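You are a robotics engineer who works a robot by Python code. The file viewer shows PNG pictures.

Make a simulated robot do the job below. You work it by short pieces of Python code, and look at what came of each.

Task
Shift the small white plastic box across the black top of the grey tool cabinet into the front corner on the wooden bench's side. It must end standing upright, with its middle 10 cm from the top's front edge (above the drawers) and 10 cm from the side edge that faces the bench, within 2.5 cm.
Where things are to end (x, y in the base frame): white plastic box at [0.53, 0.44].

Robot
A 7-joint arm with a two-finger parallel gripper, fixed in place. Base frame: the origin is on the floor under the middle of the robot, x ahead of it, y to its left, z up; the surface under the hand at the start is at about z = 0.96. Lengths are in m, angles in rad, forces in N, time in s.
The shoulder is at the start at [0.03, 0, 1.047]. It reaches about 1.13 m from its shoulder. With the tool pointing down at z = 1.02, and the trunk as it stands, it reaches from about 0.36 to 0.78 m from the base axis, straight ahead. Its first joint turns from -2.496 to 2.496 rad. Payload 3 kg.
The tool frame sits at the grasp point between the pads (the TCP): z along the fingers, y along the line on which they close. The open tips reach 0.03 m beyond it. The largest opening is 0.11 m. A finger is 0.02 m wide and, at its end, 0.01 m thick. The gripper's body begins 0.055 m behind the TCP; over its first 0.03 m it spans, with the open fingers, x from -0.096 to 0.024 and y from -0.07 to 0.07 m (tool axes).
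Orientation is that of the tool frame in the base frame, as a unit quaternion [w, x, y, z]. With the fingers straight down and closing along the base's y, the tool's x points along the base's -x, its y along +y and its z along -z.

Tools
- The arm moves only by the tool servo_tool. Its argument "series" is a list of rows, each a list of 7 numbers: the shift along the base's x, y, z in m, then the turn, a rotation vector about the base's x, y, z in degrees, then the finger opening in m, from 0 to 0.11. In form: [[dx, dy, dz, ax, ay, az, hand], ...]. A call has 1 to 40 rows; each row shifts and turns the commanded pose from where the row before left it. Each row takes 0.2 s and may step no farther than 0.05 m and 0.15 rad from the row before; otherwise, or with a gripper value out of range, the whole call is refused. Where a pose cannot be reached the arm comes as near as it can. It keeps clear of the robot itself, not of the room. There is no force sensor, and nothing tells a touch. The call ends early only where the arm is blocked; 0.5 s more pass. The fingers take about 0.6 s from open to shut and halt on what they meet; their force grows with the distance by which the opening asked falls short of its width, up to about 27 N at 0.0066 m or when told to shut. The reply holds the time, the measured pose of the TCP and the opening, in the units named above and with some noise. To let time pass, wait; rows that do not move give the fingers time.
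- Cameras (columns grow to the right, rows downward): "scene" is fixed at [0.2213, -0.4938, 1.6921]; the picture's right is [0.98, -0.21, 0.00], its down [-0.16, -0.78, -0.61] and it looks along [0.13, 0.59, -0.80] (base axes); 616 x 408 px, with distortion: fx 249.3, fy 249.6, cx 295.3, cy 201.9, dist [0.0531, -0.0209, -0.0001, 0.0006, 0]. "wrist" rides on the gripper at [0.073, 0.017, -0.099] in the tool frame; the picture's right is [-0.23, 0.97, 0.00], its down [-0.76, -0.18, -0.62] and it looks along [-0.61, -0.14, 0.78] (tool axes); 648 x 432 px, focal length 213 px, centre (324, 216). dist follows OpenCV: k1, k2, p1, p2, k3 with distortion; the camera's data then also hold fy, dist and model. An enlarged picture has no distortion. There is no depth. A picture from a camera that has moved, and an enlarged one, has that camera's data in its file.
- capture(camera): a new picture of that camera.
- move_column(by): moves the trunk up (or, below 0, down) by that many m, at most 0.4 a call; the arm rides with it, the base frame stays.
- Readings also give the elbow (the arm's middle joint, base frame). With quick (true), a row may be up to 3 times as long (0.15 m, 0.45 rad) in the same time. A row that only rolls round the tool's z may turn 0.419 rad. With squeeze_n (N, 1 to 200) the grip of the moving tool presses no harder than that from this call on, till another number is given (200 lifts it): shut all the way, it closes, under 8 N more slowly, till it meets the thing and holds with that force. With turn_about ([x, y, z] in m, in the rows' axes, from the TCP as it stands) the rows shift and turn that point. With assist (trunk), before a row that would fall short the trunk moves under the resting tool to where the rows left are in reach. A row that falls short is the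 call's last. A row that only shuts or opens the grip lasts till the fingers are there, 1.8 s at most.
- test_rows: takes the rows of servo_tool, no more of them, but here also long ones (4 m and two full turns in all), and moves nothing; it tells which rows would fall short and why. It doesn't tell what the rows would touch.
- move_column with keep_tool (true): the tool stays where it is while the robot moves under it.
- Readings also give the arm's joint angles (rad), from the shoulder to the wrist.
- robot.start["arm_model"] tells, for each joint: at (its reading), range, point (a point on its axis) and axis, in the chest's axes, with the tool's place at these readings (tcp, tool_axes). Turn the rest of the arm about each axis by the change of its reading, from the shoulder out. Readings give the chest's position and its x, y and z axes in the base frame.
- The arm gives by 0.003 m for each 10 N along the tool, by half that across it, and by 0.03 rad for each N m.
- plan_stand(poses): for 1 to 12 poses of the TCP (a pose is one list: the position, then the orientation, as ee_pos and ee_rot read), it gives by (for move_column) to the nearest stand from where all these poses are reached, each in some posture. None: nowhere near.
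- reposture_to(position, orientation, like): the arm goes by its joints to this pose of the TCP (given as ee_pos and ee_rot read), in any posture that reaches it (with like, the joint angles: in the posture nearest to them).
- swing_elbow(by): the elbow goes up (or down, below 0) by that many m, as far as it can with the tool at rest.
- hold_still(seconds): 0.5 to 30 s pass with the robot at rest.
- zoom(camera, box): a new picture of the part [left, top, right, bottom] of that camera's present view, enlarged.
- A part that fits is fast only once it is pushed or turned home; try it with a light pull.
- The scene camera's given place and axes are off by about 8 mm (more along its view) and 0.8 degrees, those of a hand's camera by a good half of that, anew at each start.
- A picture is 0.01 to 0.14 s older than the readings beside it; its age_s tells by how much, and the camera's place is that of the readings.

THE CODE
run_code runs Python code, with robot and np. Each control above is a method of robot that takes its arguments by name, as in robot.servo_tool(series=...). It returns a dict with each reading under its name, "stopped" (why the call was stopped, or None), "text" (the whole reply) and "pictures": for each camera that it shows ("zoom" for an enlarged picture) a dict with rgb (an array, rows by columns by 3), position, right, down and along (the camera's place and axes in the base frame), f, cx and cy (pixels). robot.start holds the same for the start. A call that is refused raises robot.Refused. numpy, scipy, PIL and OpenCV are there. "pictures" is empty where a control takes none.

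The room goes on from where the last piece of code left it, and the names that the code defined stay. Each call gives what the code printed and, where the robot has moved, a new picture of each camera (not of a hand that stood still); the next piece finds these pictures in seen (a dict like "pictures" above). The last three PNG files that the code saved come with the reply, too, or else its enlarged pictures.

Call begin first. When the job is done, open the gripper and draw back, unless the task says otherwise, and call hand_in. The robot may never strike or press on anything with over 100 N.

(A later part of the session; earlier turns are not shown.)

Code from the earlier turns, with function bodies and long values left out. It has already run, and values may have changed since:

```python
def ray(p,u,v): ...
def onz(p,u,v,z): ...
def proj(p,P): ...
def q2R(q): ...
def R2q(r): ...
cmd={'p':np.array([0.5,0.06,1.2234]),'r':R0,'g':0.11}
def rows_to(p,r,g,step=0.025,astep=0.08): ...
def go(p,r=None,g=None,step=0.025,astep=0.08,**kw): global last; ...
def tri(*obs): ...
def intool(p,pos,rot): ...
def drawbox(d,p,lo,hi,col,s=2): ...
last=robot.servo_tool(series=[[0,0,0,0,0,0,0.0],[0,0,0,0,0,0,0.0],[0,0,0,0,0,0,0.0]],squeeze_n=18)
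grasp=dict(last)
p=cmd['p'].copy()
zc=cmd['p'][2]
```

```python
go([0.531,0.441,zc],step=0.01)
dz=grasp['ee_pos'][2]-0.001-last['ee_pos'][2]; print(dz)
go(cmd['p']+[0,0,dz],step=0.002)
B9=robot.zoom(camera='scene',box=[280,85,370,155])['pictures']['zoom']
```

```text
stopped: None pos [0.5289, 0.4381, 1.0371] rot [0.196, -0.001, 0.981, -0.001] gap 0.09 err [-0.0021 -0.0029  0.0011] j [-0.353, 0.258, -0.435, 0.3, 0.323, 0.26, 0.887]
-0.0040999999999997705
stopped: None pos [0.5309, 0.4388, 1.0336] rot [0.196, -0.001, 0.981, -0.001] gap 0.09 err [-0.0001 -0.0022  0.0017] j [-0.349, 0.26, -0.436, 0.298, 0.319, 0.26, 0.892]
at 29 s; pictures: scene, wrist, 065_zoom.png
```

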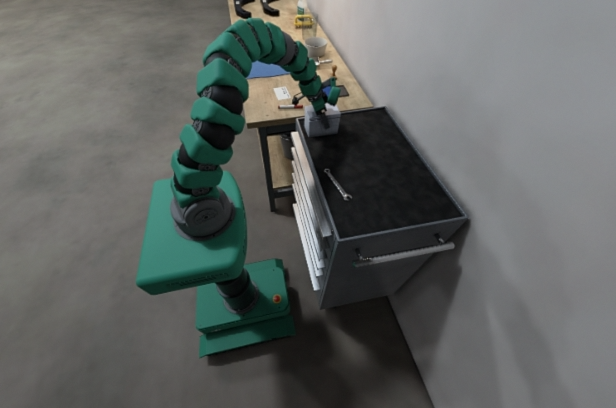

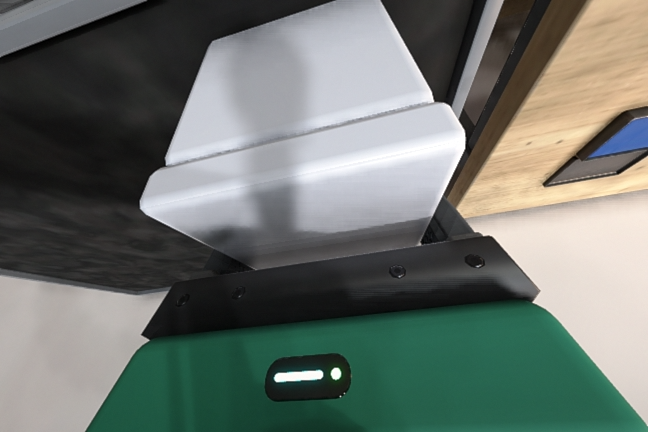

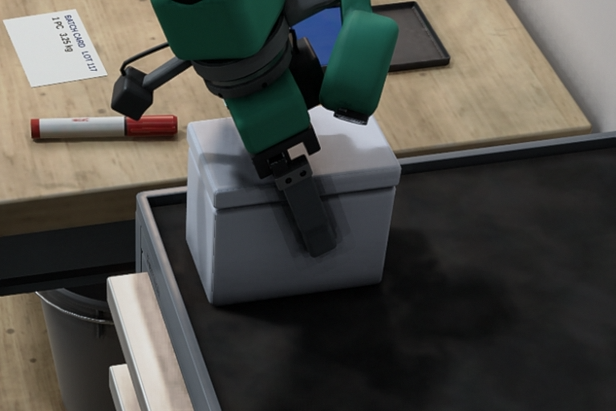

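```python
a=onz(B9,212,305,0.96);b=onz(B9,382,282,0.96);c=onz(B9,186,243,0.96);k=onz(B9,137,194,0.972)
mid=(b+c)/2;print(a,b,c,'mid',mid,'corner',k,'from front',mid[0]-k[0],'from side',k[1]-mid[1])
if abs(mid[0]-k[0]-0.1)<0.012 and abs(k[1]-mid[1]-0.1)<0.012:
    last=robot.servo_tool(series=[[0,0,0,0,0,0,g] for g in (0.095,0.102,0.11,0.11,0.11)]);cmd['g']=0.11
    print(last['finger_gap'])
    if last['finger_gap']>0.105:
        go(cmd['p']+[-0.015,0,0.09],step=0.01)
        go([0.48,0.44,1.22],step=0.02)
B10=robot.zoom(camera='scene',box=[280,85,370,155])['pictures']['zoom']
```

```text
[0.4728 0.4024 0.96  ] [0.6098 0.4023 0.96  ] [0.4709 0.4825 0.96  ] mid [0.5403 0.4424 0.96  ] corner [0.4424 0.5383 0.972 ] from front 0.09791424812667288 from side 0.09589745803450511
0.1099
stopped: None pos [0.5144, 0.4392, 1.1218] rot [0.198, -0.001, 0.98, 0.001] gap 0.1099 err [-0.0016 -0.0018 -0.0001] j [-0.391, 0.211, -0.398, 0.295, 0.351, 0.312, 0.827]
stopped: None pos [0.4794, 0.4375, 1.221] rot [0.197, -0.001, 0.98, 0.0] gap 0.1099 err [-0.0006 -0.0025  0.001 ] j [-0.419, 0.159, -0.372, 0.279, 0.367, 0.386, 0.799]
at 35 s; pictures: scene, wrist, 070_zoom.png
```

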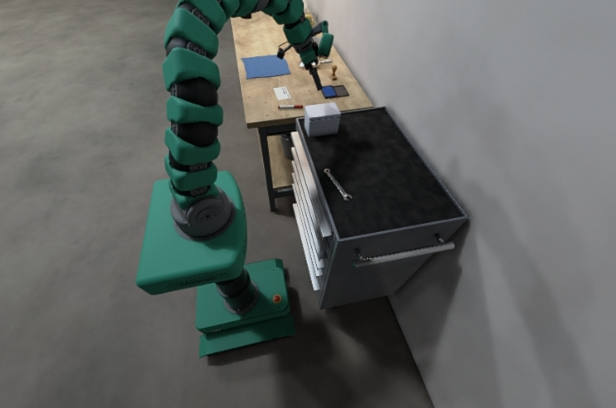

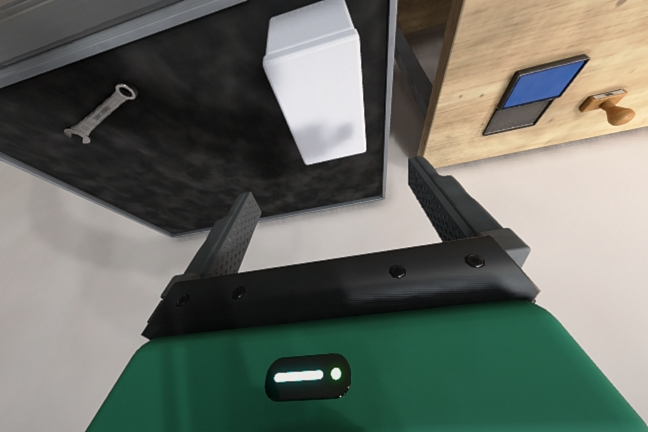

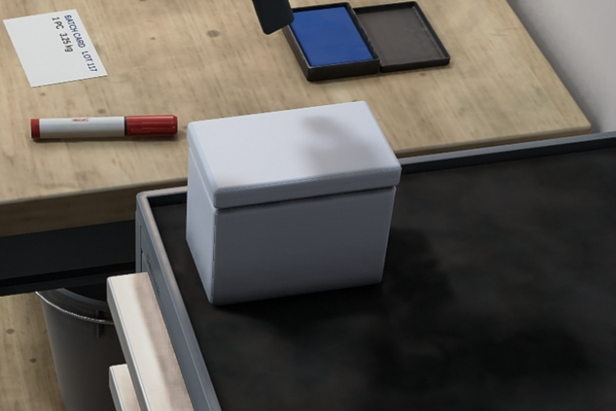

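```python
Wf=seen['wrist']
P=np.array([onz(Wf,*uv,1.06) for uv in [(263,58),(359,31),(367,151),(305,166)]]);print(P,P.mean(0))
print('side edge',onz(Wf,398,5,0.972),onz(Wf,391,120,0.972),'front edge',onz(Wf,5,72,0.972),onz(Wf,215,3,0.972))
print('wrench',onz(Wf,126,92,0.96),onz(Wf,78,135,0.96))
robot.hold_still(seconds=10)
B11=robot.zoom(camera='scene',box=[280,85,370,155])['pictures']['zoom']
df=np.abs(B11['rgb'].astype(int)-B10['rgb']).max(2);print('changed px',(df>40).sum())
B12=robot.zoom(camera='scene',box=[280,90,490,270])['pictures']['zoom']
```

```text
[[0.4627 0.4    1.06  ]
 [0.464  0.4863 1.06  ]
 [0.6048 0.4883 1.06  ]
 [0.6077 0.3962 1.06  ]] [0.5348 0.4427 1.06  ]
side edge [0.4868 0.5427 0.972 ] [0.6364 0.5444 0.972 ] front edge [0.4358 0.0753 0.972 ] [0.4396 0.3531 0.972 ]
wrench [0.4943 0.1729 0.96  ] [0.5308 0.0356 0.96  ]
changed px 37
at 45 s; pictures: scene, wrist, 073_zoom.png, 074_zoom.png
```

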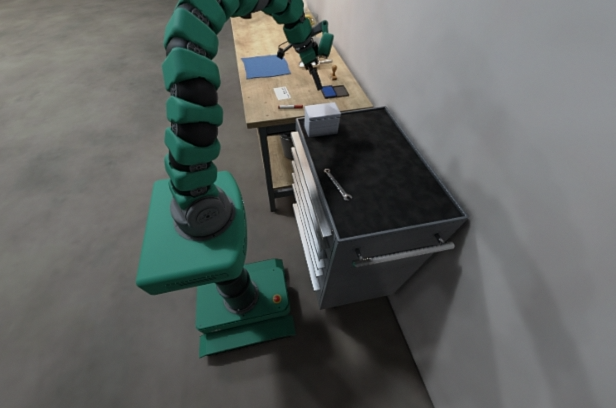

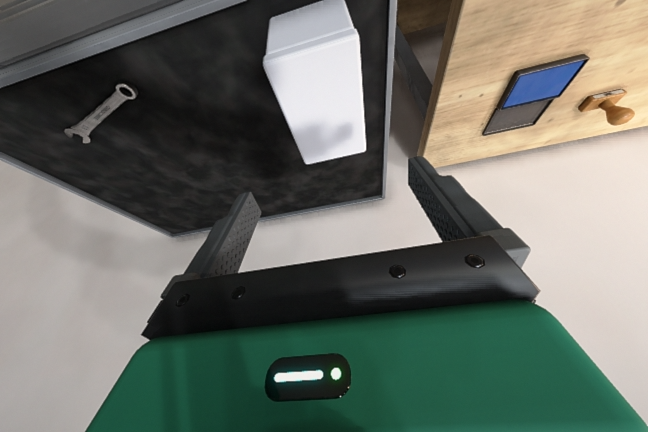

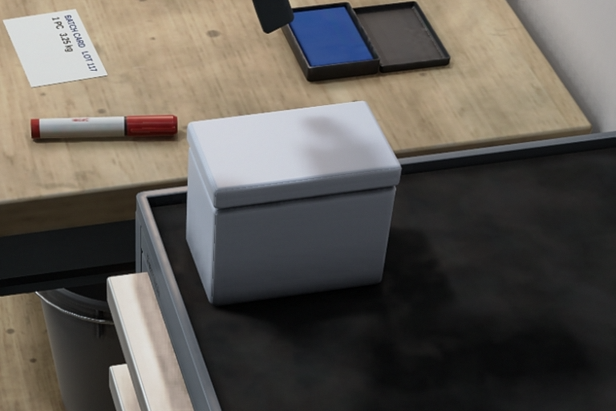

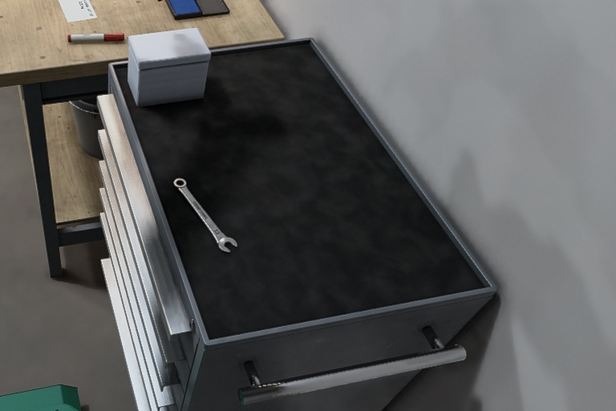

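Request:
hand_in()

```text
Handed in.
```

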